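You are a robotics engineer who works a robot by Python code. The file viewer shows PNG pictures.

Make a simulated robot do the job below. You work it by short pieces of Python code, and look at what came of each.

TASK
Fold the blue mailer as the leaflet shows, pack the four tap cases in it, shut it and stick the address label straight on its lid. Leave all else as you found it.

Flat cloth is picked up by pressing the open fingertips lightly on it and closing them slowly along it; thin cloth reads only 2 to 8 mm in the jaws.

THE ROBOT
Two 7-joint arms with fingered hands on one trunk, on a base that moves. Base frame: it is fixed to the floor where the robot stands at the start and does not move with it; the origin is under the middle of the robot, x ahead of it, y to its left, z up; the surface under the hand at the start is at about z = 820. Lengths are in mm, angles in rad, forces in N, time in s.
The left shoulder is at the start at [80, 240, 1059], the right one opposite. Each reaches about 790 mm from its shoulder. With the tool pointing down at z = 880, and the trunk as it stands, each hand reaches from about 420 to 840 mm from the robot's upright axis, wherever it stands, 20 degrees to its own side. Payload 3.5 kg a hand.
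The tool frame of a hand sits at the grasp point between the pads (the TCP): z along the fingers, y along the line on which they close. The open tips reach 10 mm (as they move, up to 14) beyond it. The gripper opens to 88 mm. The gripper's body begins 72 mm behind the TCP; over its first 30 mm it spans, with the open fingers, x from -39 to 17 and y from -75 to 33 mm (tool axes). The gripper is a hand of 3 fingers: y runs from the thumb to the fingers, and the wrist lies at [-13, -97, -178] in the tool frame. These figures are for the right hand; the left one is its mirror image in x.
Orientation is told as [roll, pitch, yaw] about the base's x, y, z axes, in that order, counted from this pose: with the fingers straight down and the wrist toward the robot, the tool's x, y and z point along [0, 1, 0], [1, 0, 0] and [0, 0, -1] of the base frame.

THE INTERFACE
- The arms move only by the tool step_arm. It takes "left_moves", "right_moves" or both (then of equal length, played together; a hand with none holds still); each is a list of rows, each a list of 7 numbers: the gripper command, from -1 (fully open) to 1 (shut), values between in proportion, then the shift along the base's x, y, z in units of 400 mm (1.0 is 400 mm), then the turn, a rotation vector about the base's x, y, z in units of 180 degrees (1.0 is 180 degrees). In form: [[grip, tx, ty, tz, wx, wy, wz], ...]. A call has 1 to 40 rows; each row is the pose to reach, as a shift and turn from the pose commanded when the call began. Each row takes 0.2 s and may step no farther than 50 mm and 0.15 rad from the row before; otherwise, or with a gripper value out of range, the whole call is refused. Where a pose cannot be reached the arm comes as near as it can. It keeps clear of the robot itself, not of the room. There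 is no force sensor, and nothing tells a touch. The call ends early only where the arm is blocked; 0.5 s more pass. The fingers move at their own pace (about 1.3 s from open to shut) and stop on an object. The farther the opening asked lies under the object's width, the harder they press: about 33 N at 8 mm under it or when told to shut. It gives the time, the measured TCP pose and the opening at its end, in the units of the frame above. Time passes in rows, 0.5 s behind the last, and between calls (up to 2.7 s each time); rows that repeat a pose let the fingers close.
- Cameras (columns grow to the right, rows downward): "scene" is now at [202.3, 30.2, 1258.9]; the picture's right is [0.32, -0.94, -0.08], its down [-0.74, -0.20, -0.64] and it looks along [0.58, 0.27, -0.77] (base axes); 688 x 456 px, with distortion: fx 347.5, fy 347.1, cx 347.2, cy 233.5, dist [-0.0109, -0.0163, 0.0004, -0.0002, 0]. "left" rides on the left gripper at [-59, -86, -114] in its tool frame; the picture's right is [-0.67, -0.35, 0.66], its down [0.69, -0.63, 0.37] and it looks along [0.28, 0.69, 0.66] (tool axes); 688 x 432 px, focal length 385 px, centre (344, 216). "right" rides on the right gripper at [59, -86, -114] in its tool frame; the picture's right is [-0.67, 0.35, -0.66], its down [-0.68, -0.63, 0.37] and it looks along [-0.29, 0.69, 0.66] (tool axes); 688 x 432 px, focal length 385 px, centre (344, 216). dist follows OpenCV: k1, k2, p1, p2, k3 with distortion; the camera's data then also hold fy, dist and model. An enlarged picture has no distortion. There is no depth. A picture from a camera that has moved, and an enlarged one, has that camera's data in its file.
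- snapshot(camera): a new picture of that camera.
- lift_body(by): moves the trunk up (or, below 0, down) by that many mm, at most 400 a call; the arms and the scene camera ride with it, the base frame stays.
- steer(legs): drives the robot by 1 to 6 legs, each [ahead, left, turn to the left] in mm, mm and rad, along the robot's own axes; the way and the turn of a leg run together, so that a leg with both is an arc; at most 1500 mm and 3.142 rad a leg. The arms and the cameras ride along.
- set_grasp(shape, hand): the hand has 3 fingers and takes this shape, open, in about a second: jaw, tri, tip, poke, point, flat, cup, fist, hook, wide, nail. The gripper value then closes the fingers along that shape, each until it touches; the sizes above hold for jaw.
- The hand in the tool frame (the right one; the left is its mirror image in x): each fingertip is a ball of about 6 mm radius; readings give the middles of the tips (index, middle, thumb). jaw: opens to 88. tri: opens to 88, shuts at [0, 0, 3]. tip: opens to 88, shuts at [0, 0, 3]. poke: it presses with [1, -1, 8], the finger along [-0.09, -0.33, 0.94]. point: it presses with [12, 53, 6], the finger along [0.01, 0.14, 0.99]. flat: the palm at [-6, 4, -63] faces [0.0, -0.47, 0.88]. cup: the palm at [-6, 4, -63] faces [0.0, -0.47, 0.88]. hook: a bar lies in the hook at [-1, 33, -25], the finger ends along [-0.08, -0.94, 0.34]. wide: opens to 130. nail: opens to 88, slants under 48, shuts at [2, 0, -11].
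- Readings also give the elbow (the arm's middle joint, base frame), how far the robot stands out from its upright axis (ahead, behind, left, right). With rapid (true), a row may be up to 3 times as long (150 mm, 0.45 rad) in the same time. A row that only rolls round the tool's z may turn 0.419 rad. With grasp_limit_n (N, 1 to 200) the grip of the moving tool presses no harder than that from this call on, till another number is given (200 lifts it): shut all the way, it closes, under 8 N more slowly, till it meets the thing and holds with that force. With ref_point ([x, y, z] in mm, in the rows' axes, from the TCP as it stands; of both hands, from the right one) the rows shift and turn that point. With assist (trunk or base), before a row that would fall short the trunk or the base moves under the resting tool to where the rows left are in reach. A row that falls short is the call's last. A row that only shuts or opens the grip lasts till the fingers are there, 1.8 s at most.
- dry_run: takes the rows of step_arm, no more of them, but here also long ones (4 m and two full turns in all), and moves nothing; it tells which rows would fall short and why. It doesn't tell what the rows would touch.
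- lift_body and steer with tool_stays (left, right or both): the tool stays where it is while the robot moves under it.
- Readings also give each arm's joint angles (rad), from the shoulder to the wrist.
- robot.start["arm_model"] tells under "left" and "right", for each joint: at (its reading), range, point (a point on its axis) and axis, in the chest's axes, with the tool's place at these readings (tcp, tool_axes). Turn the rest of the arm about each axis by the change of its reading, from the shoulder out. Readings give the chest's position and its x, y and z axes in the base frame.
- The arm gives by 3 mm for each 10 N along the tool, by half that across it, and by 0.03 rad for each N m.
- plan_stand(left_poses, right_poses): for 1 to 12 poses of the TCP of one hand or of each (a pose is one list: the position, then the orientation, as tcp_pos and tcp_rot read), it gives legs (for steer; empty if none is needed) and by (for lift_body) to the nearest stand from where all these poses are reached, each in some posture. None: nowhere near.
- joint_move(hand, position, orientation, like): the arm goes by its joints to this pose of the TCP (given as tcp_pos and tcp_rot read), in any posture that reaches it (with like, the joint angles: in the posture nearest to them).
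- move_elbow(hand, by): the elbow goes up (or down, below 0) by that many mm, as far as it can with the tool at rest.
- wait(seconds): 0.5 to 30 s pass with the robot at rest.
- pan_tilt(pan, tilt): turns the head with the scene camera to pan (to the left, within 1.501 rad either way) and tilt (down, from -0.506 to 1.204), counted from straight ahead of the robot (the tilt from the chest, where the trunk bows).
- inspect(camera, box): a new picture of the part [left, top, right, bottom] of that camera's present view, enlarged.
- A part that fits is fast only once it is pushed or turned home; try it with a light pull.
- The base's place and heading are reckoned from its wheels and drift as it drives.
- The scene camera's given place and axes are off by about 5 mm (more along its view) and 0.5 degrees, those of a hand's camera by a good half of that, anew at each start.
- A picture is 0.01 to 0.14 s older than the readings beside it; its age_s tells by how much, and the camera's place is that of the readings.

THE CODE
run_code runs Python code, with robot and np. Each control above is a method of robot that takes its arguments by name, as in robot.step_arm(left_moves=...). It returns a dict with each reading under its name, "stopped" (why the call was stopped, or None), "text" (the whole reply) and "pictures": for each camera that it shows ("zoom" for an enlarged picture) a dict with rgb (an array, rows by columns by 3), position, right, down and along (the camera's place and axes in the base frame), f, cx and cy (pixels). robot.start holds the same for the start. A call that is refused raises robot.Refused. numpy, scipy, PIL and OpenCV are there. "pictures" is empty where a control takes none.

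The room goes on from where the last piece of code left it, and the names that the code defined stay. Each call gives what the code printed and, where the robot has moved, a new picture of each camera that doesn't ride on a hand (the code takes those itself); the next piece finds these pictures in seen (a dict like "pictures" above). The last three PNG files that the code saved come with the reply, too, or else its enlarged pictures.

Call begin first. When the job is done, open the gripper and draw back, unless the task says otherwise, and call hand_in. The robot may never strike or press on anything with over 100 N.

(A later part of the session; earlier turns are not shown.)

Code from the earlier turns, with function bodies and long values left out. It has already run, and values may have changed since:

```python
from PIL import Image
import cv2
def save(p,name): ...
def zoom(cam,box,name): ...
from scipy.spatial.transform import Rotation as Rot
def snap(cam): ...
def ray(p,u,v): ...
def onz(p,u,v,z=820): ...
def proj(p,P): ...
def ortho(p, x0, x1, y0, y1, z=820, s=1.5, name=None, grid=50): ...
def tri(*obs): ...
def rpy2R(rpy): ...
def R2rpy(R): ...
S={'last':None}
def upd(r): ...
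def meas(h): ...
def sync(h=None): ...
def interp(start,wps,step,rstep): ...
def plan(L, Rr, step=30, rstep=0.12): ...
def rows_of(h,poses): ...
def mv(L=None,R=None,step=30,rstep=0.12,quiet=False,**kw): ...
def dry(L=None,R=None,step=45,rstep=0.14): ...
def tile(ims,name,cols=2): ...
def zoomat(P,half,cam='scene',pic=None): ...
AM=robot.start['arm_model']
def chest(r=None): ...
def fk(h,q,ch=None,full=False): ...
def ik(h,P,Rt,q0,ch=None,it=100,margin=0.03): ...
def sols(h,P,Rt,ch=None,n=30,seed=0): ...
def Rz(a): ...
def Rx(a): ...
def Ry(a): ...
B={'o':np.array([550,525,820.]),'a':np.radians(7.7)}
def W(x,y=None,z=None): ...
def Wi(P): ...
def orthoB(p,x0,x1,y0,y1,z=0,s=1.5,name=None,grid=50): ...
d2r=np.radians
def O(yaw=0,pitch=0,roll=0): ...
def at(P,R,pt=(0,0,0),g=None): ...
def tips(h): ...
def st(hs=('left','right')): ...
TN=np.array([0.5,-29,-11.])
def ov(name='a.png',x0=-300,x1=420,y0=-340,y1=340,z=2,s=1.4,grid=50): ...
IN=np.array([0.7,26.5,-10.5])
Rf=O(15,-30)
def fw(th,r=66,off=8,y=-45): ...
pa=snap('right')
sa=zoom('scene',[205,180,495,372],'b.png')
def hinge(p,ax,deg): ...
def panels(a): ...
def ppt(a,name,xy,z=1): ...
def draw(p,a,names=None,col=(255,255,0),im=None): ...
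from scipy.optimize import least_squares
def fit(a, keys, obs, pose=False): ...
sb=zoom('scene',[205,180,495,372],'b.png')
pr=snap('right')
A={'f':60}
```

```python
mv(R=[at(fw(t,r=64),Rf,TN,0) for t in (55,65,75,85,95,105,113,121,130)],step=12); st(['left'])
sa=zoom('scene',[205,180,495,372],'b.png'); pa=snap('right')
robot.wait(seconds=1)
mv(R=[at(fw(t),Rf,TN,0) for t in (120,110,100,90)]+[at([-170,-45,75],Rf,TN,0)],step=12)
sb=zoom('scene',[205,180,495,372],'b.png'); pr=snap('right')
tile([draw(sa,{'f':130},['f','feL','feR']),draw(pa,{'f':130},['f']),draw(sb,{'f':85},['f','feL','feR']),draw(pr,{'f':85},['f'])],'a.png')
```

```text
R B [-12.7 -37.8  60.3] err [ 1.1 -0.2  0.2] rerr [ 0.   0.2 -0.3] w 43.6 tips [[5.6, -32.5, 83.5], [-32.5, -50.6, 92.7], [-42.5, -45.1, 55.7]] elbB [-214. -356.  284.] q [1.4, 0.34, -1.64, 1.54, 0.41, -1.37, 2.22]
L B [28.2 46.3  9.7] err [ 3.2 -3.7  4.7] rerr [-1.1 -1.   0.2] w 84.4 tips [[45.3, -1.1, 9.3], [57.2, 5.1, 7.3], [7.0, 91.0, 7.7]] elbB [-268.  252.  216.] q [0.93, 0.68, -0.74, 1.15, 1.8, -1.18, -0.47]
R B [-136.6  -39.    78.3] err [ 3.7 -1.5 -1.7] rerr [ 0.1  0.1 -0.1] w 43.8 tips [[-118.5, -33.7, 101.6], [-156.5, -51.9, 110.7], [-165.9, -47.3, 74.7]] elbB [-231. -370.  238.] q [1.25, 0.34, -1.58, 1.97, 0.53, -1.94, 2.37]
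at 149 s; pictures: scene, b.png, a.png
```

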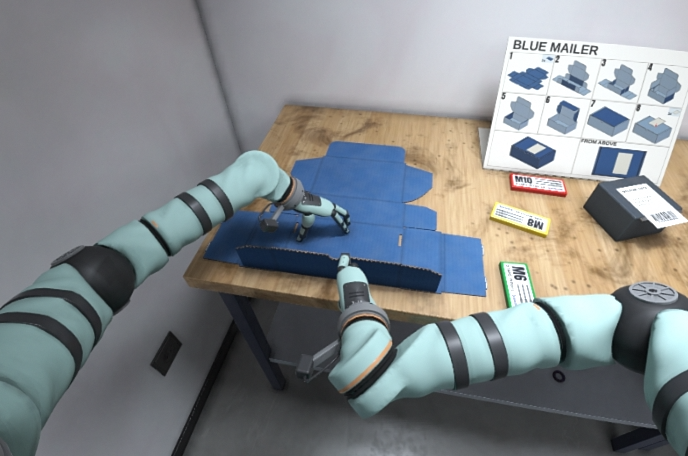

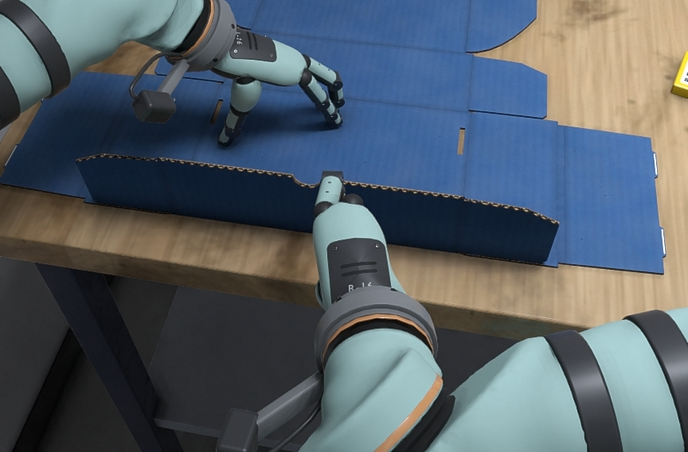

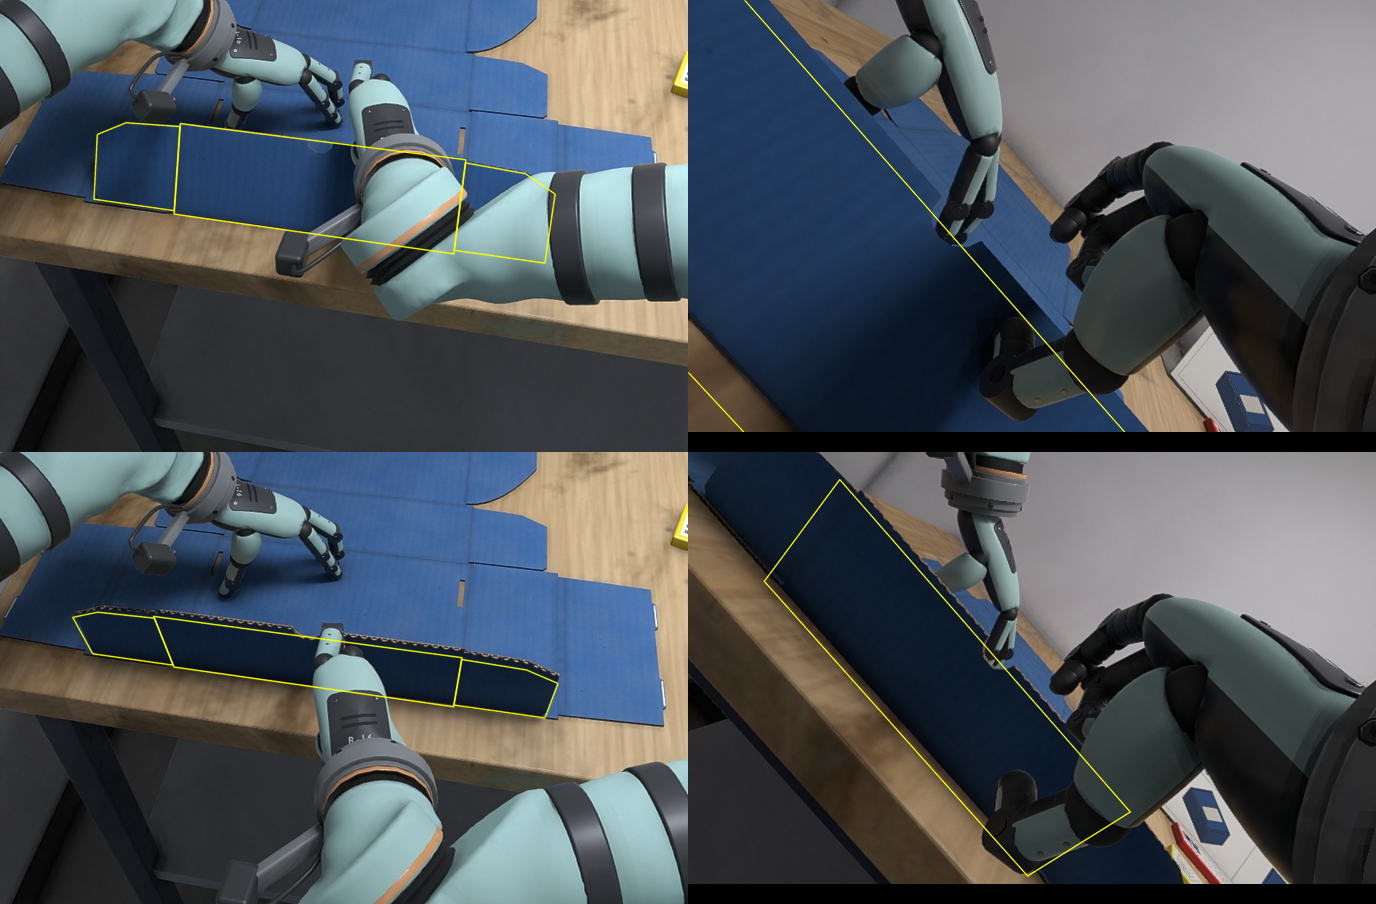

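```python
A={'f':89}
def stance(xb,yb,yaw,by):
    # robot axis at (xb,yb) in B, heading yaw (deg, rel B), trunk height by (rel. start)
    a=B['a']+d2r(yaw); o=W(xb,yb,0); o[2]=0
    t=by/100; c=o+Rz(a)@[45.6-40.3*t,0,1067.7+111.6*t]
    return c,Rz(a)@Ry(0.247-0.138*t)
def robB():
    x,y,a=S['last']['robot x, y, heading']; return np.r_[Wi([x,y,0])[:2],np.degrees(a-B['a'])]
print(robB())
def flatR(h,f,n):
    f=np.array(f,float);f/=np.linalg.norm(f);n=np.array(n,float);n-=f*(n@f);n/=np.linalg.norm(n)
    ft=np.array([0,.75,.66]);ft/=np.linalg.norm(ft);nt=np.array([0,-ft[2],ft[1]])
    return Rz(B['a'])@np.c_[f,n,np.cross(f,n)]@np.c_[ft,nt,np.cross(ft,nt)].T
FT={'right':np.array([1,85,-18.]),'left':np.array([-1,85,-18.])}
def show(h,pose,ch,n=16):
    s=sols(h,pose[0],pose[1],ch,n=n)
    s=sorted(s,key=lambda t:-t[2])[:3]
    for q,e,m in s: print('   ',np.round(q,2).tolist(),Wi(e).round(0),round(m,2))
    if not s: print('    none')
for stn in ((-430,-127,0,0),(-430,-127,15,50)):
    ch=stance(*stn); print(stn)
    for h,s in (('right',-1),('left',1)):
        for th,ro in ((15,20),(90,85),(130,115)):
            t=d2r(th);r_=d2r(ro)
            print(h,th); show(h,at([76+65*np.cos(t)+8*np.sin(t),s*100,65*np.sin(t)],flatR(h,[0,-s,-0.3],[-np.sin(r_),0,np.cos(r_)]),FT[h]),ch)
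        print(h,'pinch'); show(h,at([-76,s*40,150],O(0)),ch)
```

```text
[-560.5 -115.7   -0.9]
(-430, -127, 0, 0)
right 15
    [1.01, 0.69, -0.72, 1.4, -1.06, 1.13, -2.1] [-109. -496.   84.] 0.91
    [1.34, 0.88, -1.33, 1.41, -0.28, 0.95, -2.5] [ -75. -515.  174.] 0.5
    [0.85, 0.02, 0.22, 1.39, 2.11, -2.03, 2.28] [-148. -341.    2.] 0.42
right 90
    [0.88, 0.71, -0.54, 1.69, 2.44, -1.34, 0.96] [-136. -514.   64.] 0.42
    [0.89, 0.73, -0.57, 1.69, 2.46, -1.31, 0.93] [-134. -517.   70.] 0.41
    [0.79, -0.11, 0.3, 1.69, 2.37, -2.65, 1.76] [-172. -311.  -10.] 0.21
right 130
    [0.63, 0.23, -0.07, 1.82, 2.17, -2.05, 0.92] [-197. -410.  -27.] 0.63
    [0.73, 0.65, -0.45, 1.83, 2.24, -1.43, 0.6] [-169. -512.   33.] 0.62
    [0.78, 0.74, -0.55, 1.83, 2.28, -1.31, 0.53] [-160. -528.   53.] 0.58
right pinch
    [2.29, 0.43, -1.4, 2.08, -2.39, 1.98, -1.64] [ -61. -307.  401.] 0.43
    [2.41, 0.44, -1.5, 2.08, 2.03, -1.79, 2.73] [ -80. -304.  433.] 0.27
    [2.34, 0.43, -1.44, 2.08, 2.04, -1.89, 2.77] [ -69. -306.  416.] 0.23
left 15
    [0.9, 1.04, -0.61, 1.07, -1.06, 1.87, -2.65] [-155.  330.  130.] 0.36
    [0.81, 0.6, 0.24, 1.06, -2.15, 2.43, -2.67] [-147.  255.   50.] 0.33
    [1.07, 1.16, -1.03, 1.08, -0.72, 1.79, -2.78] [-145.  339.  171.] 0.22
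left 90
    [0.74, 1.21, -0.5, 1.39, -1.16, 1.88, 2.61] [-201.  368.  150.] 0.39
    [1.07, 1.4, -1.13, 1.41, -2.83, -1.73, 0.34] [-184.  375.  221.] 0.03
left 130
    [0.5, 1.09, -0.18, 1.53, -1.47, 1.95, 2.2] [-240.  365.  104.] 0.8
left pinch
code13:25: RuntimeWarning: divide by zero encountered in scalar divide
  dq*=min(1,0.4/np.abs(dq).max()); q=np.clip(q+dq,lo,hi)
    none
(-430, -127, 15, 50)
right 15
    [0.62, 0.87, -0.55, 1.46, -0.97, 1.11, -2.26] [-105. -496.  124.] 0.75
    [0.58, 0.1, 0.44, 1.46, 2.16, -2.1, 2.21] [-155. -326.   31.] 0.5
    [0.58, 0.1, 0.44, 1.46, -2.42, 2.1, -2.37] [-155. -325.   31.] 0.44
right 90
    [0.45, 0.84, -0.31, 1.75, 2.44, -1.3, 0.8] [-143. -512.  102.] 0.42
    [0.49, 0.05, 0.43, 1.75, 2.34, -2.49, 1.53] [-185. -324.   17.] 0.37
    [0.53, -0.03, 0.52, 1.76, 2.43, -2.7, 1.68] [-183. -299.   20.] 0.16
right 130
    [0.3, 0.69, -0.17, 1.87, 2.21, -1.45, 0.47] [-187. -499.   64.] 0.65
    [0.3, 0.24, 0.19, 1.87, 2.17, -2.09, 0.79] [-218. -392.    9.] 0.64
    [0.36, 0.89, -0.37, 1.87, 2.3, -1.2, 0.31] [-164. -532.  105.] 0.56
right pinch
    [2.39, 0.56, -1.81, 2.27, 1.88, -1.58, 2.92] [ -61. -250.  504.] 0.08
    [2.32, 0.57, -1.75, 2.27, 1.9, -1.68, 2.95] [ -48. -255.  488.] 0.05
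    [1.87, 0.57, -1.37, 2.27, -2.82, 2.38, -1.72] [   5. -275.  370.] 0.04
left 15
    none
left 90
    [1.27, 0.73, -1.27, 0.74, -2.83, -2.07, 0.46] [-187.  305.  216.] 0.04
left 130
    [1.07, 0.81, -0.97, 1.01, -1.32, 1.92, 1.9] [-231.  334.  185.] 0.94
    [0.86, 0.41, -0.01, 0.99, 2.75, -2.69, 0.73] [-231.  259.  103.] 0.12
    [0.89, 0.58, -0.34, 0.99, 2.77, -2.32, 0.41] [-238.  294.  125.] 0.1
left pinch
    [1.13, 0.67, -0.71, 2.46, 1.9, -2.64, 2.34] [-198.  301.  186.] 0.05
    [1.13, 0.67, -0.71, 2.46, 1.9, -2.64, 2.34] [-198.  301.  186.] 0.05
    [1.46, 0.92, -1.05, 2.47, 1.66, -2.05, 2.21] [-197.  337.  296.] 0.04
at 149 s; pictures: none, as the robot has not moved
```

```python
import warnings; warnings.filterwarnings('ignore')
QN=np.array([1.1,0.7,-1.0,1.5,1.5,-1.5,1.2])
def best(h,pose,ch,seeds=None):
    rg=np.array(AM[h]['range']); b=(-1,None,None)
    for q0 in seeds or ([1.1,0.7,-1.0,1.5,1.5,-1.5,1.2],[1.2,0.3,-1.5,1.7,0.6,-1.7,2.2],[1.0,0.7,-0.7,1.2,1.9,-1.3,0.0]):
        q,ok=ik(h,pose[0],pose[1],q0,ch,it=40)
        if ok:
            m=np.minimum(q-rg[:,0],rg[:,1]-q).min()
            if m>b[0]: b=(m,q,Wi(fk(h,q,ch,True)[2][3]))
    return b
tests=[('left',at([-76,35,52],O(0))),('left',at([-20,35,220],O(0,25))),('left',at([10,0,8],O(-70))),('left',at([-45,235,8],O(-90))),
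 ('right',at([305,-122,10],O(25,20),IN)),('right',at([200,-122,175],O(25,0),IN)),('right',at([20,-122,205],O(25,0),IN)),('right',at([-95,-122,115],O(25,-30),IN))]
for stn in ((-440,-127,0,0),(-440,-127,15,0),(-440,-127,15,50),(-440,-127,25,50),(-460,-160,20,0),(-440,-127,25,100),(-470,-127,30,0)):
    ch=stance(*stn); print(stn,[round(best(h,p,ch)[0],2) for h,p in tests])
```

```text
(-440, -127, 0, 0) [-1, np.float64(0.31), np.float64(0.38), np.float64(0.31), -1, np.float64(1.02), np.float64(0.34), -1]
(-440, -127, 15, 0) [np.float64(0.03), np.float64(0.42), np.float64(0.65), np.float64(0.42), np.float64(0.78), np.float64(0.7), np.float64(0.11), -1]
(-440, -127, 15, 50) [np.float64(0.13), np.float64(0.6), np.float64(0.81), np.float64(0.54), np.float64(0.22), np.float64(0.76), np.float64(0.11), -1]
(-440, -127, 25, 50) [np.float64(0.29), np.float64(0.65), np.float64(0.8), np.float64(0.56), np.float64(0.89), np.float64(0.58), -1, -1]
(-460, -160, 20, 0) [np.float64(0.15), np.float64(0.46), np.float64(0.84), np.float64(0.39), np.float64(0.67), np.float64(0.75), np.float64(0.16), -1]
(-440, -127, 25, 100) [np.float64(0.43), np.float64(0.82), np.float64(0.71), np.float64(0.67), np.float64(0.44), np.float64(0.67), -1, -1]
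(-470, -127, 30, 0) [np.float64(0.38), np.float64(0.55), np.float64(0.68), np.float64(0.47), np.float64(1.03), np.float64(0.58), -1, -1]
at 149 s; pictures: none, as the robot has not moved
```

```python
mv(L=[at([25,50,60],O(-65)),at([-40,60,200],O(-50))],R=[at([-175,-60,120],Rf,TN,0),at([-160,-300,230],O(10),TN,0)],quiet=True)
mv(L=at([-120,60,220],O(-40)),R=at([-140,-400,230],O(10),TN,0))
r=upd(robot.steer(legs=[[120,-8,0],[0,0,d2r(24)]])); print(r['robot x, y, heading'],r['stopped'],robB(),r['stands out']); sync()
upd(robot.pan_tilt(pan=-0.2,tilt=0.8)); st()
zz=ov(x0=-150)
Image.fromarray(draw(zz,A)).save('b.png')
```

```text
L B [-118.7   57.7  218.9] err [ 1.3 -2.3 -1.1] rerr [ 0.2  0.2 -0. ] w 86.7 tips [[-83.3, 21.8, 217.0], [-75.2, 32.4, 215.0], [-158.1, 90.4, 218.2]] elbB [-331.  376.  352.] q [1.06, 1.32, -0.72, 2.22, 1.73, -1.35, 0.86]
R B [-109.9 -396.7  217.6] err [ 1.4 -1.2 -1.4] rerr [ 0.4 -0.2  0.2] w 43.8 tips [[-82.5, -391.3, 228.4], [-112.0, -404.8, 256.8], [-137.6, -402.3, 229.6]] elbB [-407. -633.  412.] q [1.2, 1.61, -1.0, 2.23, 1.57, -1.2, 1.22]
[14.2, 318.9, 0.562] None [-446.1 -122.4   23.4] [515.0, 247.0, 559.0, 586.0]
L B [-109.4  214.4  217. ] err [ 1.1 -0.1 -2.1] rerr [0. 0. 0.] w 86.7 tips [[-62.4, 196.2, 215.1], [-59.4, 209.2, 213.1], [-158.8, 228.0, 216.3]] elbB [-430.  416.  353.] q [1.06, 1.32, -0.72, 2.22, 1.73, -1.35, 0.86]
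R B [  84.4 -195.4  217.7] err [ 0.2  0.1 -0.2] rerr [0. 0. 0.] w 43.8 tips [[107.3, -179.3, 228.4], [85.8, -203.4, 257.0], [61.4, -211.7, 229.8]] elbB [ -88. -531.  420.] q [1.2, 1.61, -1.0, 2.23, 1.57, -1.21, 1.22]
at 158 s; pictures: scene, a.png, b.png
```

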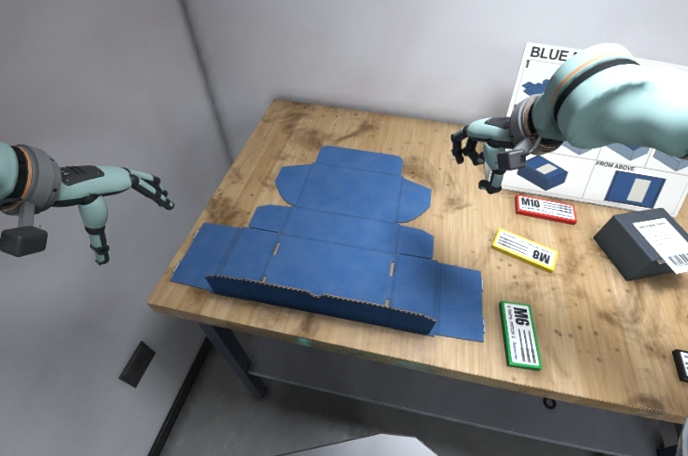

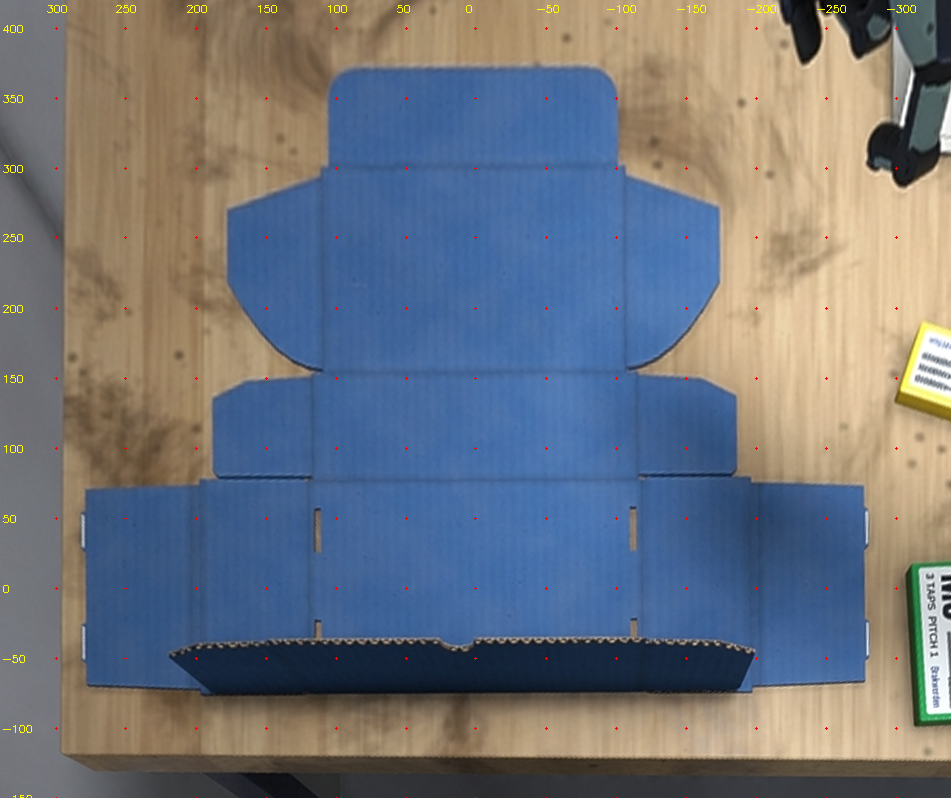

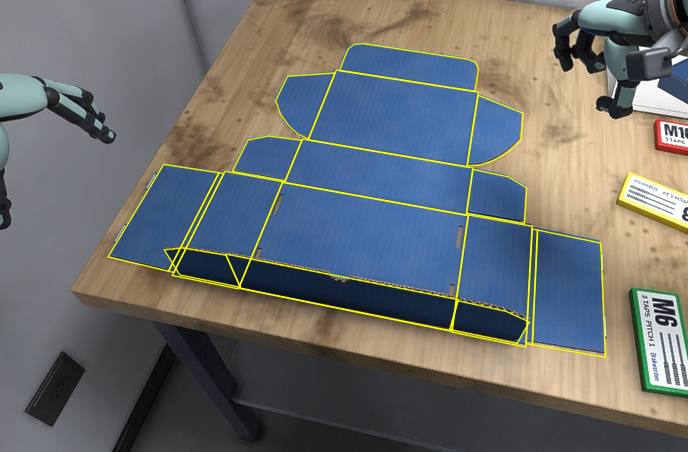

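```python
B['o']=W(2.5,0.5,0); B['a']+=d2r(0.25)
mv(L=[at([-76,0,150],O(0,8),g=-0.1),at([-76,0,50],O(0,8),g=-0.1)],R=[at([250,-190,130],O(25,15),IN,0)]*2)
mv(L=[(None,None,0.5),(None,None,1)],grasp_limit_n=15)
upd(robot.wait(seconds=0.6)); st(['left'])
save(snap('left'),'a.png')
```

```text
L B [-76.7   1.3  50.8] err [-0.7  1.3  0.8] rerr [ 0.   0.3 -0.2] w 47.4 tips [[-47.2, -3.1, 43.1], [-47.5, 9.9, 43.7], [-107.6, 1.4, 52.8]] elbB [-253.  282.  254.] q [1.23, 0.51, -1.33, 1.99, 1.22, -1.72, 1.86]
R B [ 226.6 -203.4  127.5] err [ 2.  -0.8  0.8] rerr [ 0.  -0.1  0. ] w 43.8 tips [[253.4, -190.3, 130.6], [236.0, -207.0, 166.3], [204.9, -214.0, 146.4]] elbB [ -21. -437.  348.] q [1.25, 1.15, -1.12, 1.37, 1.75, -1.36, 0.86]
L B [-76.7   1.3  50.9] err [-0.7  1.3  0.9] rerr [ 0.   0.3 -0.2] w 2.2 tips [[-74.4, -5.3, 47.5], [-73.3, 10.0, 47.9], [-84.2, 1.3, 50.2]] elbB [-253.  282.  254.] q [1.23, 0.51, -1.33, 1.99, 1.22, -1.72, 1.86]
L B [-76.5   1.3  51. ] err [-0.5  1.3  1. ] rerr [ 0.   0.1 -0.2] w 1.1 tips [[-74.8, -6.1, 47.5], [-73.6, 8.7, 48.9], [-84.8, -0.2, 49.6]] elbB [-253.  282.  254.] q [1.23, 0.51, -1.33, 1.99, 1.22, -1.73, 1.86]
at 165 s; pictures: scene, a.png
```

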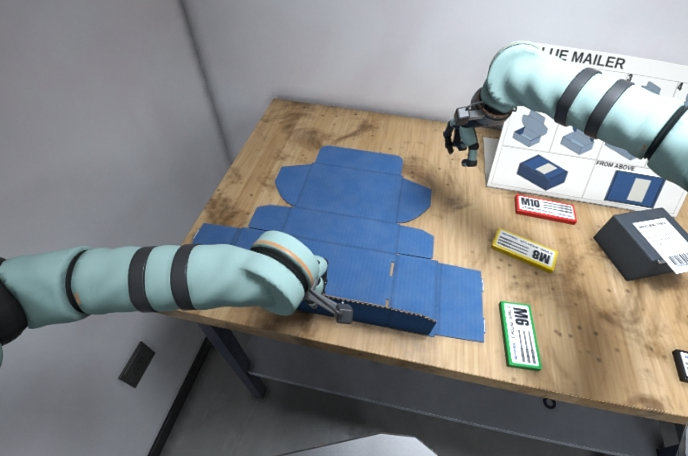

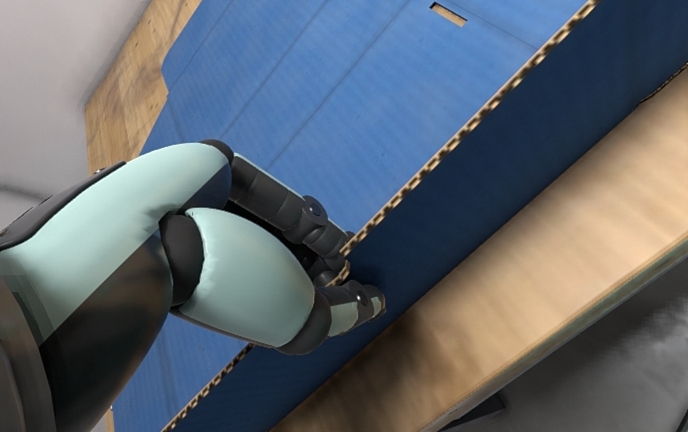

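```python
mv(L=[at([-72,0,100],O(0,4)),at([-66,0,150],O(0,0))],step=12)
pl=snap('left'); pr=snap('right'); sa=zoom('scene',[200,110,500,310],'b.png')
tile([pl['rgb'],pr['rgb']],'a.png')
```

```text
L B [-64.    1.  148.8] err [ 2.   1.  -1.2] rerr [ 0.1 -0.1 -0.2] w 1.6 tips [[-60.8, -3.1, 145.8], [-60.8, 8.4, 147.1], [-70.8, 0.7, 147.7]] elbB [-237.  291.  314.] q [1.4, 0.57, -1.23, 2.13, 1.36, -1.86, 1.99]
at 168 s; pictures: scene, b.png, a.png
```

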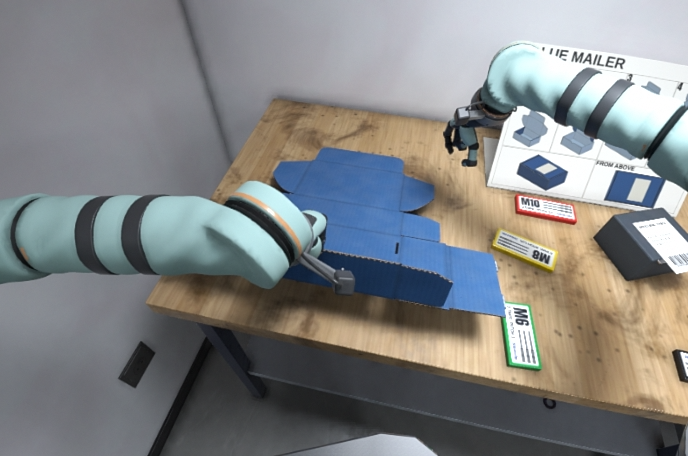

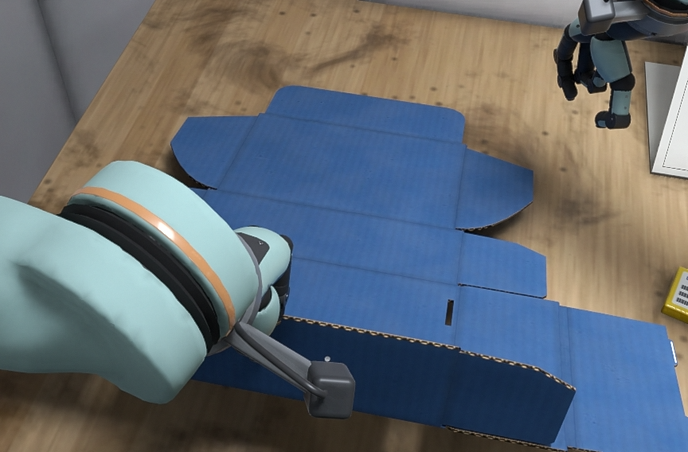

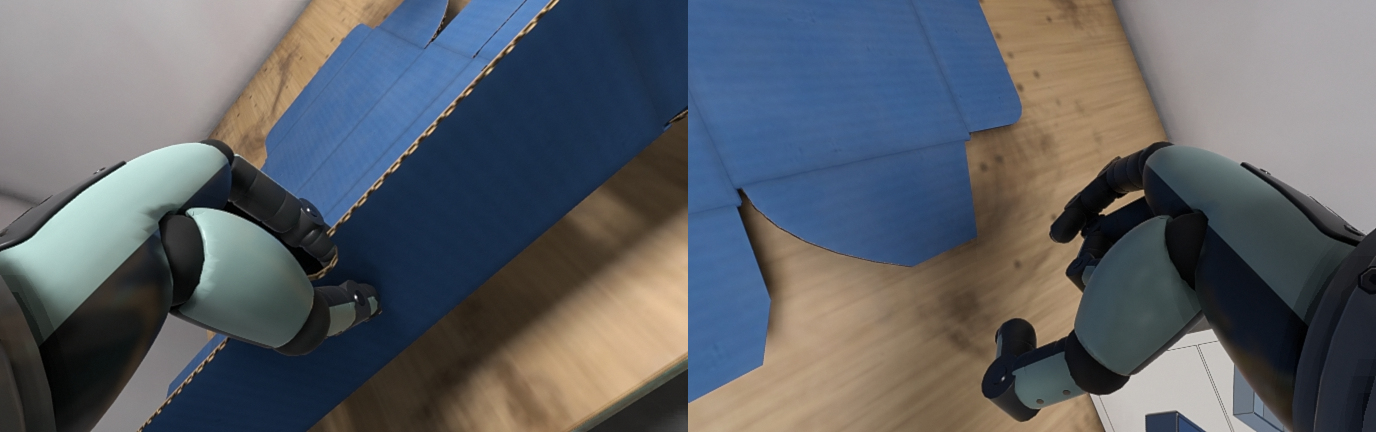

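```python
for n,a,b in (('wing far',(534,170),(289,237)),('wing near',(532,200),(224,267)),('wing root',(466,150),(278,140)),('ear',(517,243),(82,298)),('lid hinge',(457,228),(50,189))):
    X,e=tri((sa,*a),(pr,*b)); print(n,Wi(X),e)
```

```text
wing far [ 281.4 -183.1    4.3] [1.0, 1.3]
wing near [ 225.6 -181.7   17.1] [1.9, 2.8]
wing root [ 312.4 -111.3   -9.1] [1.5, 2.0]
ear [ 152.9 -167.1   33.9] [0.7, 1.2]
lid hinge [ 159.7 -112.8   33.4] [0.1, 0.1]
at 168 s; pictures: none, as the robot has not moved
```

```python
Rh=O(25,25)
mv(L=[at([-50,0,200],O(0,8)),at([-25,0,245],O(0,15))],R=[None,at([315,-150,80],Rh,IN,0)],step=12)
pl=snap('left'); pr=snap('right'); sa=zoom('scene',[260,100,500,260],'b.png')
tile([pl['rgb'],pr['rgb']],'a.png')
```

```text
L B [-23.5   1.7 244.5] err [ 1.5  1.7 -0.5] rerr [-0.3  0.1 -0.2] w 1.2 tips [[-21.2, -2.4, 240.8], [-20.8, 9.1, 242.0], [-30.4, 1.4, 245.2]] elbB [-214.  263.  397.] q [1.67, 0.54, -1.11, 1.75, 1.92, -1.9, 1.75]
R B [ 286.2 -164.6   86.1] err [-3.3 -1.9  4.4] rerr [ 0.8 -1.  -0.1] w 43.8 tips [[313.1, -151.5, 84.6], [301.0, -166.0, 123.4], [267.5, -173.9, 108.5]] elbB [  -4. -250.  327.] q [1.44, 0.55, -1.06, 0.21, 1.83, -1.46, 0.3]
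at 171 s; pictures: scene, b.png, a.png
```

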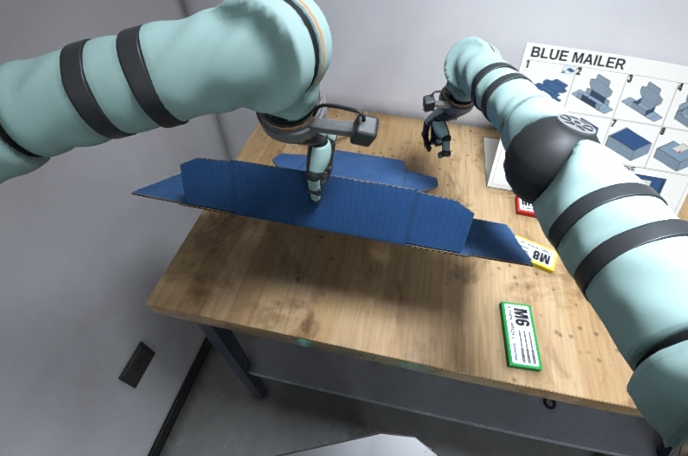

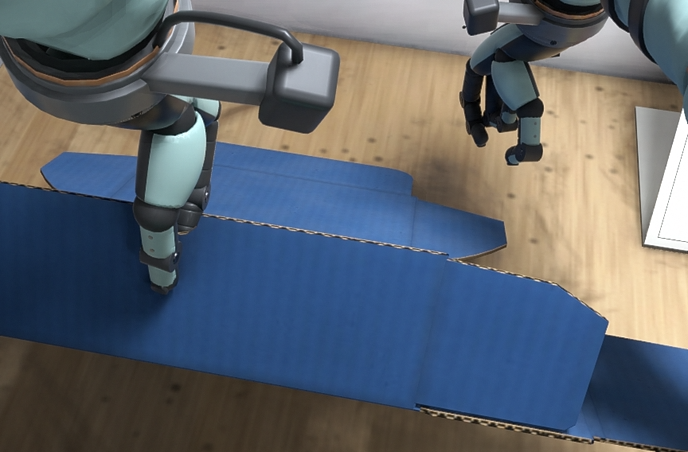

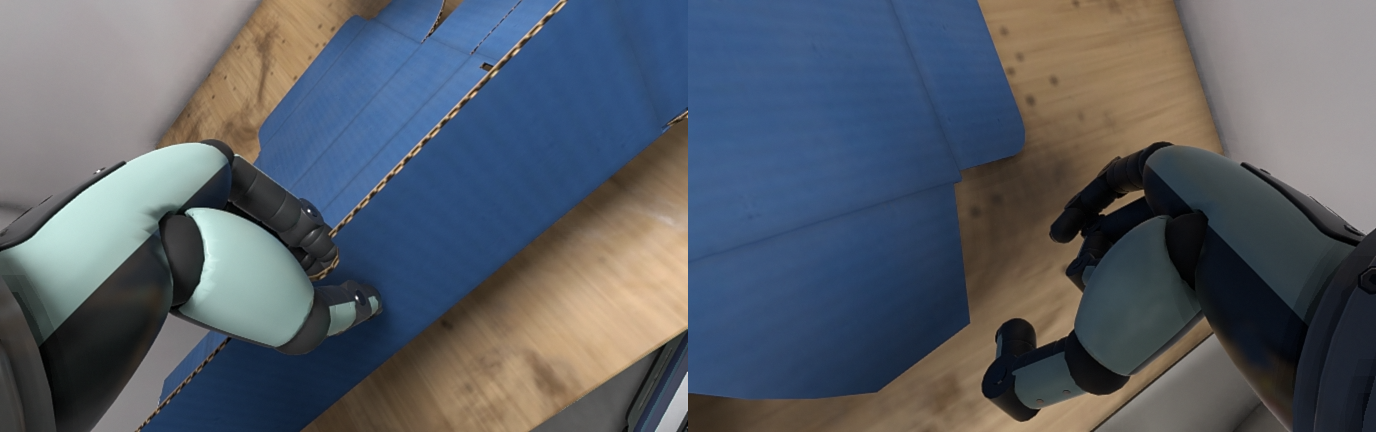

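```python
for n,a,b in (('wing far',(503,221),(282,323)),('wing near',(506,245),(191,391)),('wing root',(415,197),(268,183)),('tuck',(411,179),(335,150))):
    X,e=tri((sa,*a),(pr,*b)); print(n,Wi(X),e)
mv(L=at([-85,0,245],O(0,15)),R=at([255,-150,80],O(25,20),IN,0),step=10)
pl=snap('left'); pr=snap('right'); sa=zoom('scene',[260,100,500,260],'b.png')
tile([pl['rgb'],pr['rgb']],'a.png')
```

```text
wing far [ 276.4 -182.9   32.1] [2.4, 3.7]
wing near [ 227.4 -182.7   52.9] [3.0, 5.3]
wing root [ 302.5 -113.2   19.3] [2.2, 3.3]
tuck [ 371.3 -107.2  -19.5] [0.3, 0.3]
L B [-83.7   2.  244.1] err [ 1.3  2.  -0.9] rerr [-0.2  0.1 -0.2] w 1.2 tips [[-81.4, -2.1, 240.4], [-81.0, 9.4, 241.6], [-90.6, 1.7, 244.8]] elbB [-229.  284.  406.] q [1.68, 0.63, -1.12, 2.0, 1.97, -1.92, 1.94]
R B [ 226.8 -166.3   84.5] err [-2.7 -3.6  5.3] rerr [ 0.5 -0.9 -0.1] w 43.8 tips [[253.7, -153.2, 85.5], [238.6, -168.9, 122.7], [206.4, -176.4, 105.1]] elbB [  -7. -390.  328.] q [1.26, 0.98, -1.18, 1.21, 1.74, -1.35, 0.86]
at 173 s; pictures: scene, b.png, a.png
```

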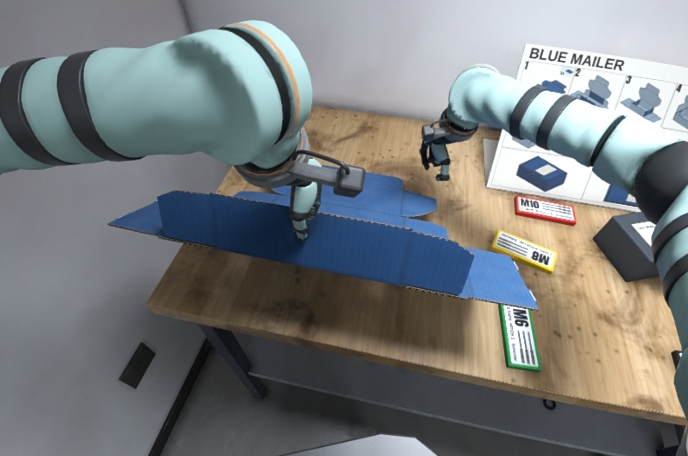

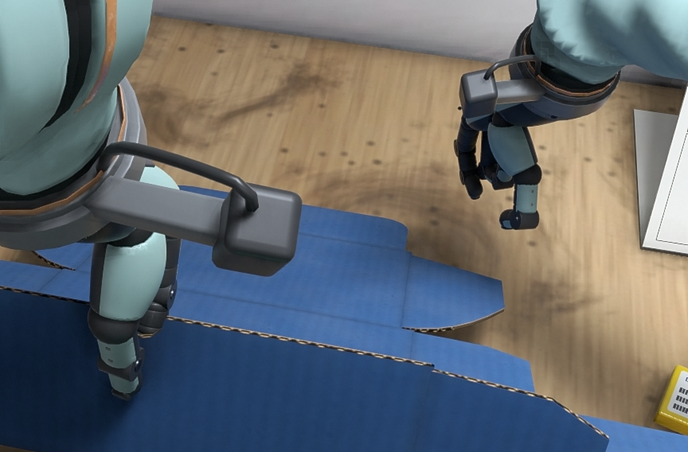

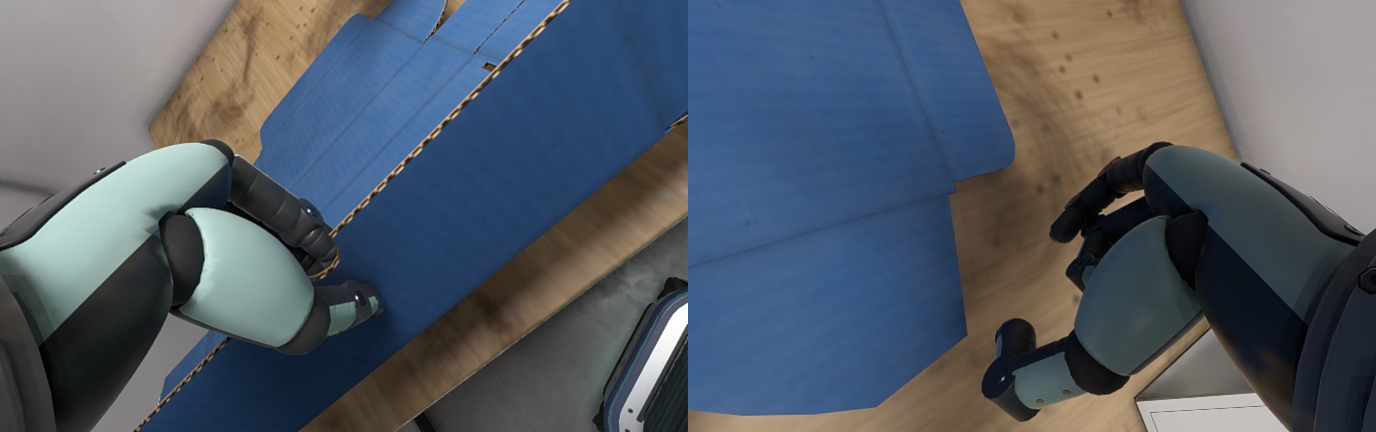

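```python
sync('right')
Rh=O(25,46)
mv(L=at([-145,0,245],O(0,15)),R=at([205,-130,70],Rh,IN,0),step=10)
mv(R=at([205,-130,22],Rh,IN,0),step=10)
pl=snap('left'); pr=snap('right'); sa=zoom('scene',[300,130,500,262],'b.png')
tile([pl['rgb'],pr['rgb']],'a.png')
```

```text
L B [-143.1    2.   243.3] err [ 1.9  2.  -1.7] rerr [-0.3  0.1 -0.2] w 0.8 tips [[-141.2, -2.7, 240.1], [-140.3, 11.7, 238.9], [-150.1, 0.6, 243.0]] elbB [-243.  299.  431.] q [1.74, 0.71, -1.14, 2.24, 2.04, -1.91, 2.11]
R B [ 180.6 -141.1   80.5] err [-1.2  0.5 -1.3] rerr [0.3 0.  0.1] w 43.8 tips [[204.9, -129.0, 67.8], [207.2, -136.8, 110.2], [170.9, -146.3, 109.2]] elbB [   1. -285.  325.] q [1.41, 0.66, -1.26, 0.69, 2.19, -1.9, 0.86]
R B [ 178.  -141.4   33.7] err [-3.8  0.2 -0.1] rerr [ 0.3 -0.   0.3] w 43.8 tips [[202.3, -129.3, 21.1], [204.6, -137.1, 63.4], [168.3, -146.6, 62.4]] elbB [  -7. -271.  296.] q [1.35, 0.57, -1.26, 0.55, 2.1, -1.8, 0.74]
at 177 s; pictures: scene, b.png, a.png
```

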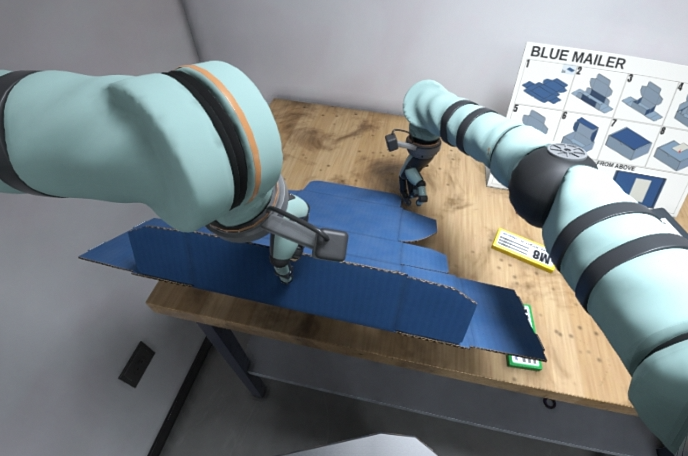

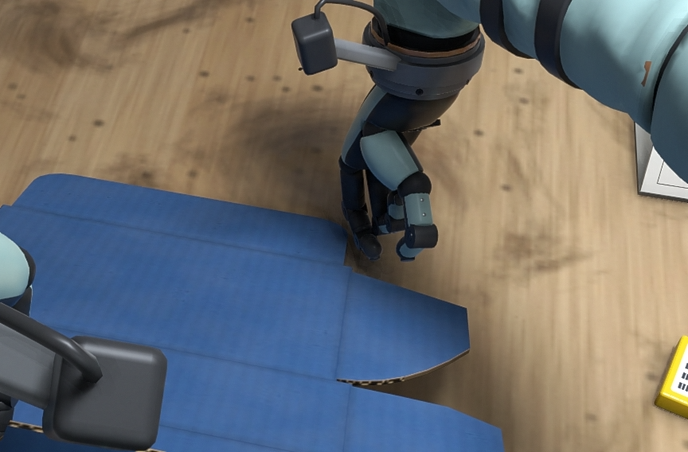

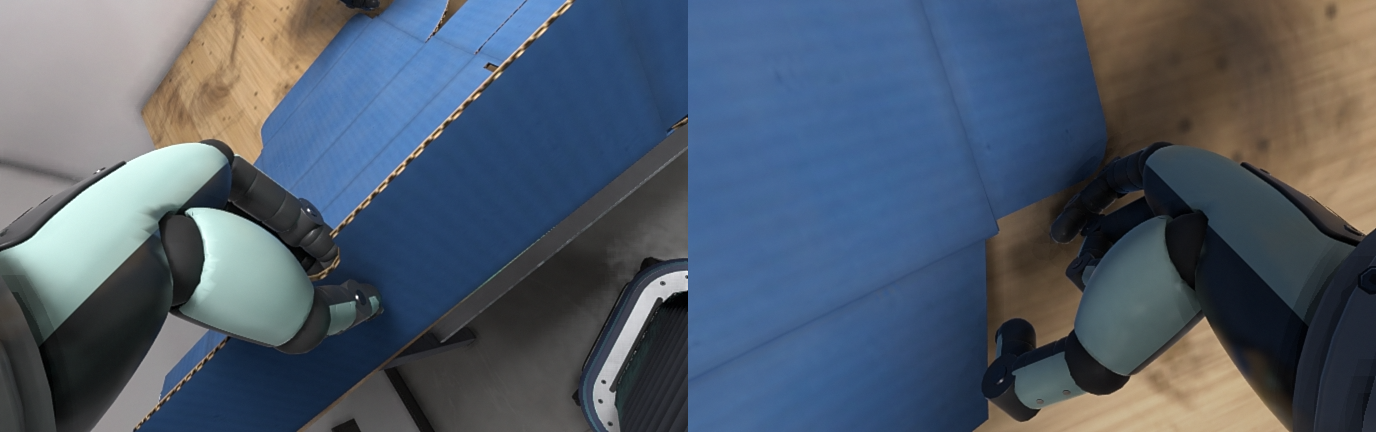

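```python
for n,a,b in (('wing far',(467,308),(300,421)),('wing root',(351,268),(298,239)),('index',(371,251),(376,228)),('thumb',(407,250),(328,338))):
    X,e=tri((sa,*a),(pr,*b)); print(n,Wi(X),e)
print(tips('right'), proj(pr,W(tips('right'))),proj(sa,W(tips('right'))))
```

```text
wing far [ 149.3 -185.7   37.4] [4.3, 6.3]
wing root [ 173.8 -117.8   27.6] [3.6, 5.6]
index [ 207.6 -129.9   10.3] [4.2, 5.9]
thumb [ 171.4 -146.8   53.6] [4.2, 7.3]
[[ 202.3 -129.3   21.1]
 [ 204.6 -137.1   63.4]
 [ 168.3 -146.6   62.4]] [[367.3 231.7]
 [415.4 282.3]
 [318.1 349.2]] [[376.1 243.8]
 [401.3 193.8]
 [413.  241.4]]
at 177 s; pictures: none, as the robot has not moved
```

```python
mv(R=[at([175,-134,26],Rh,IN,0),at([156,-136,29],Rh,IN,0)],step=8)
p1=snap('right')
mv(R=[at([156,-136,42],Rh,IN,0),at([163,-136,65],O(25,40),IN,0)],step=8)
pr=snap('right'); sa=zoom('scene',[300,130,500,262],'b.png')
tile([p1['rgb'],pr['rgb']],'a.png')
```

```text
R B [ 129.6 -148.    39.8] err [-3.1 -0.4 -1. ] rerr [ 0.3 -0.   0.1] w 43.8 tips [[154.0, -136.0, 27.2], [156.6, -144.5, 68.5], [120.0, -153.2, 68.5]] elbB [  -3. -342.  303.] q [1.29, 0.81, -1.28, 1.08, 2.11, -1.77, 1.03]
R B [ 136.2 -149.4   71.4] err [-2.6 -1.3 -2.6] rerr [-0.2  0.3 -0.1] w 44.5 tips [[161.6, -137.0, 61.4], [161.4, -146.8, 103.9], [124.0, -155.6, 98.9]] elbB [  -2. -363.  324.] q [1.31, 0.91, -1.26, 1.24, 2.06, -1.73, 1.09]
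at 181 s; pictures: scene, b.png, a.png
```

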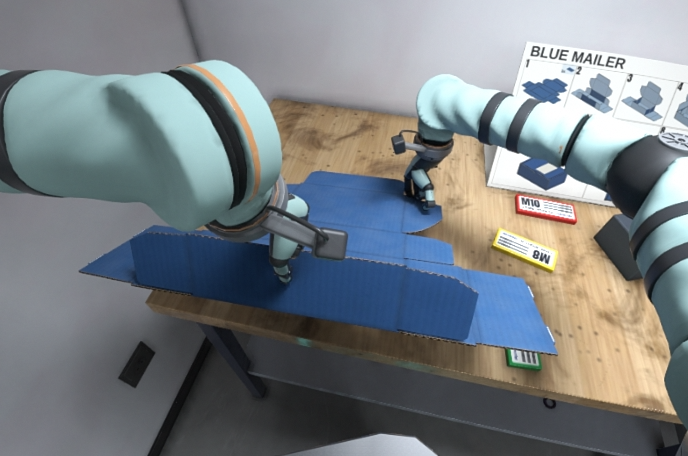

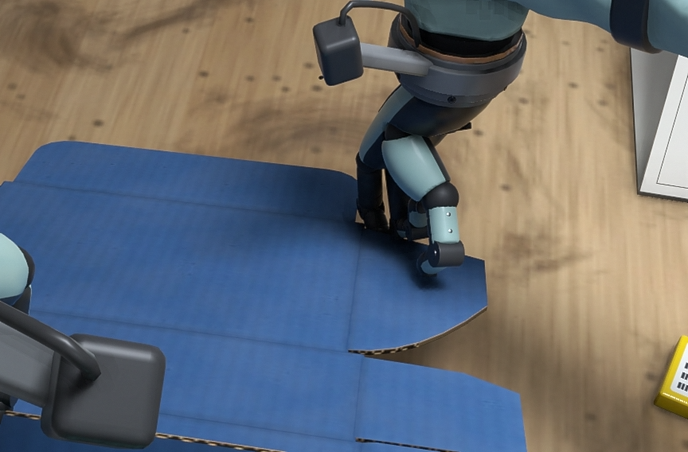

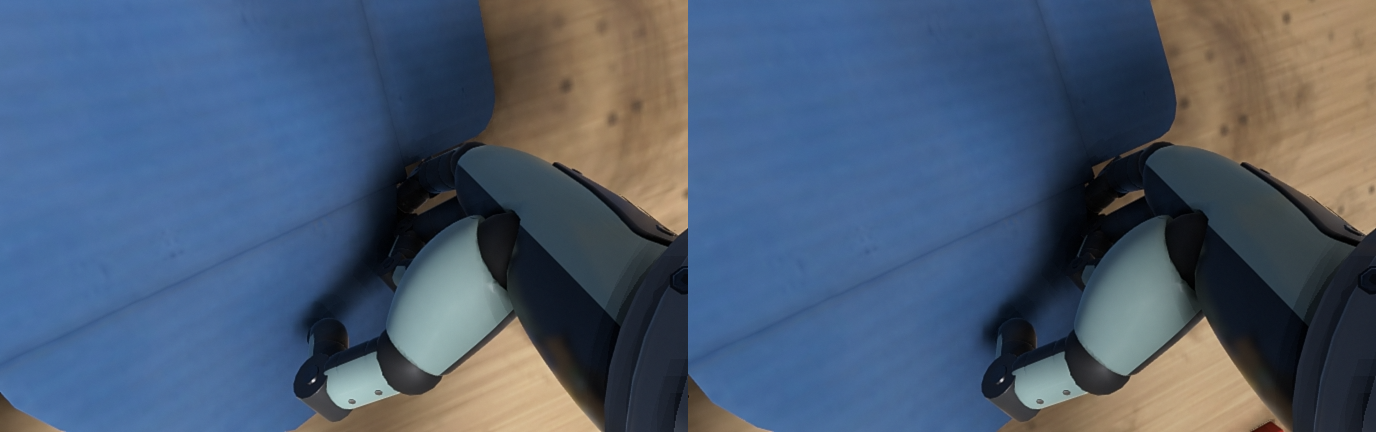

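```python
Lw=[];Rw=[]
for t in np.linspace(0,1,9)[1:]:
    px,pz=-145+39*t,245-192*t; hz=65-10*t; d=357-11*t
    hx=px+np.sqrt(d*d-(pz-hz)**2)
    Lw.append(at([px,0,pz],O(0,15*(1-t)))); Rw.append(at([hx,-136,hz],O(25,40-22*t),IN,0))
mv(L=Lw[:4],R=Rw[:4],step=12); p1=snap('right')
mv(L=Lw[4:],R=Rw[4:],step=12)
pr=snap('right'); pl=snap('left'); tile([p1['rgb'],pr['rgb'],pl['rgb']],'a.png')
```

```text
L B [-124.1    1.2  148.5] err [ 1.4  1.2 -0.5] rerr [-0.2  0.1 -0.2] w 0.0 tips [[-122.1, -1.7, 145.0], [-121.0, 10.0, 144.5], [-131.1, 1.4, 147.9]] elbB [-241.  301.  341.] q [1.46, 0.62, -1.28, 2.28, 1.55, -1.91, 2.14]
R B [ 186.8 -147.7   64.6] err [-2.4  0.9  0.9] rerr [-0.2 -0.   0. ] w 44.1 tips [[213.5, -134.7, 60.4], [204.8, -146.4, 101.3], [170.0, -156.0, 88.9]] elbB [  -4. -365.  316.] q [1.27, 0.9, -1.2, 1.17, 1.85, -1.54, 0.95]
L B [-105.5    1.8   51.6] err [ 0.5  1.8 -1.4] rerr [-0.2  0.1  0. ] w 0.8 tips [[-103.0, -2.2, 48.5], [-101.2, 10.1, 49.7], [-112.4, 1.9, 50.1]] elbB [-261.  294.  252.] q [1.21, 0.56, -1.43, 2.17, 1.03, -1.79, 2.05]
R B [ 211.6 -147.9   51.7] err [-2.9  0.8 -1.5] rerr [-0.1 -0.2 -0.1] w 44.0 tips [[238.5, -134.8, 53.3], [222.8, -149.8, 90.9], [190.8, -158.0, 71.9]] elbB [ -11. -387.  308.] q [1.2, 0.94, -1.16, 1.24, 1.62, -1.31, 0.92]
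at 186 s; pictures: scene, a.png
```

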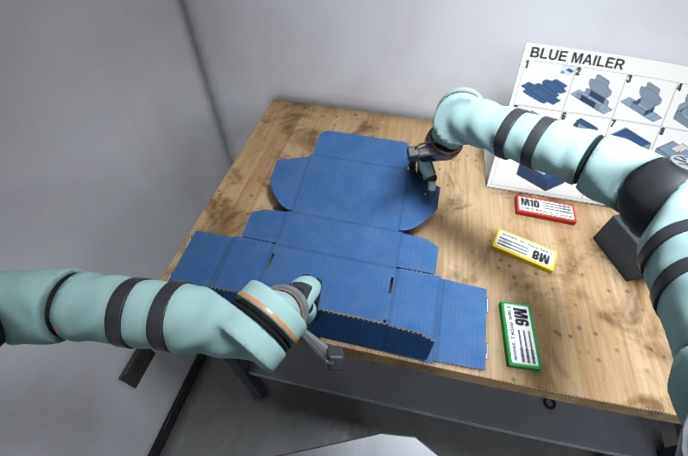

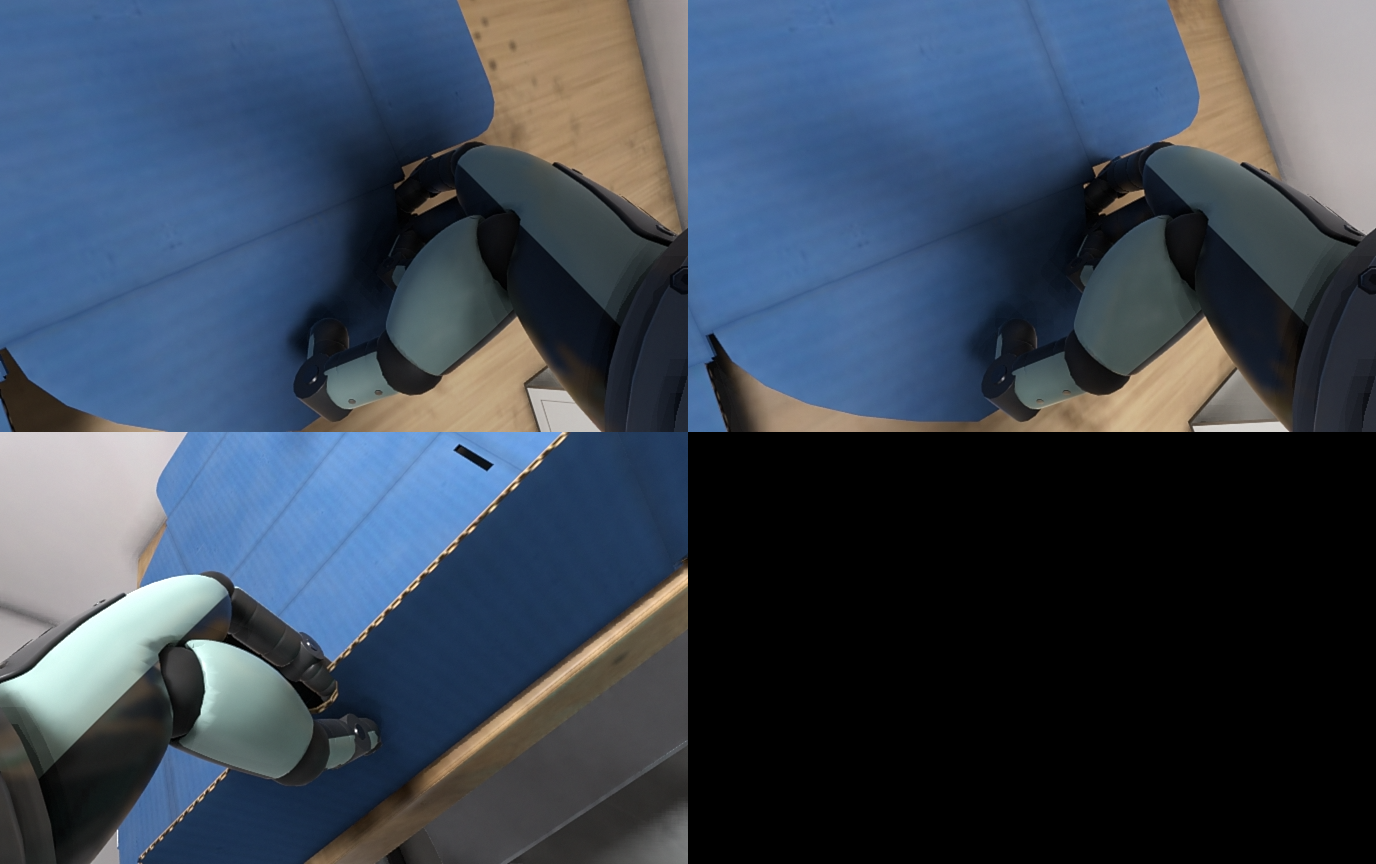

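```python
mv(L=at([-76,0,53],O(0,0)),R=at([268,-136,55],O(25,18),IN,0),step=8,quiet=True)
mv(L=[(None,None,0.4),(None,None,0.0)],quiet=True,grasp_limit_n=200)
mv(L=[at([-76,0,105],O(0,0),g=0),at([0,10,105],O(-70),g=-1),at([10,10,30],O(-70),g=-1)],quiet=True)
mv(L=at([10,10,5],O(-70)),R=at([266,-136,55],O(25,18),IN,0),step=6)
pr=snap('right'); sa=zoom('scene',[160,110,500,370],'b.png')
tile([draw(sa,{'f':89,'b':12,'lid':6}),pr['rgb']],'a.png')
```

```text
L B [12.6 12.2  9. ] err [2.6 2.2 4. ] rerr [-1.  -0.4  0.2] w 81.1 tips [[24.1, -33.2, 6.4], [38.4, -32.0, 7.2], [-4.6, 60.1, 7.0]] elbB [-249.  264.  233.] q [1.17, 0.43, -1.19, 1.31, 1.85, -1.05, -0.44]
R B [ 236.4 -148.4   51.6] err [-4.1  0.2 -1.6] rerr [-0.2 -0.2 -0. ] w 44.2 tips [[263.2, -135.8, 53.2], [247.5, -150.9, 89.8], [215.6, -158.5, 71.8]] elbB [ -11. -363.  303.] q [1.23, 0.87, -1.14, 1.07, 1.65, -1.3, 0.8]
at 196 s; pictures: scene, b.png, a.png
```

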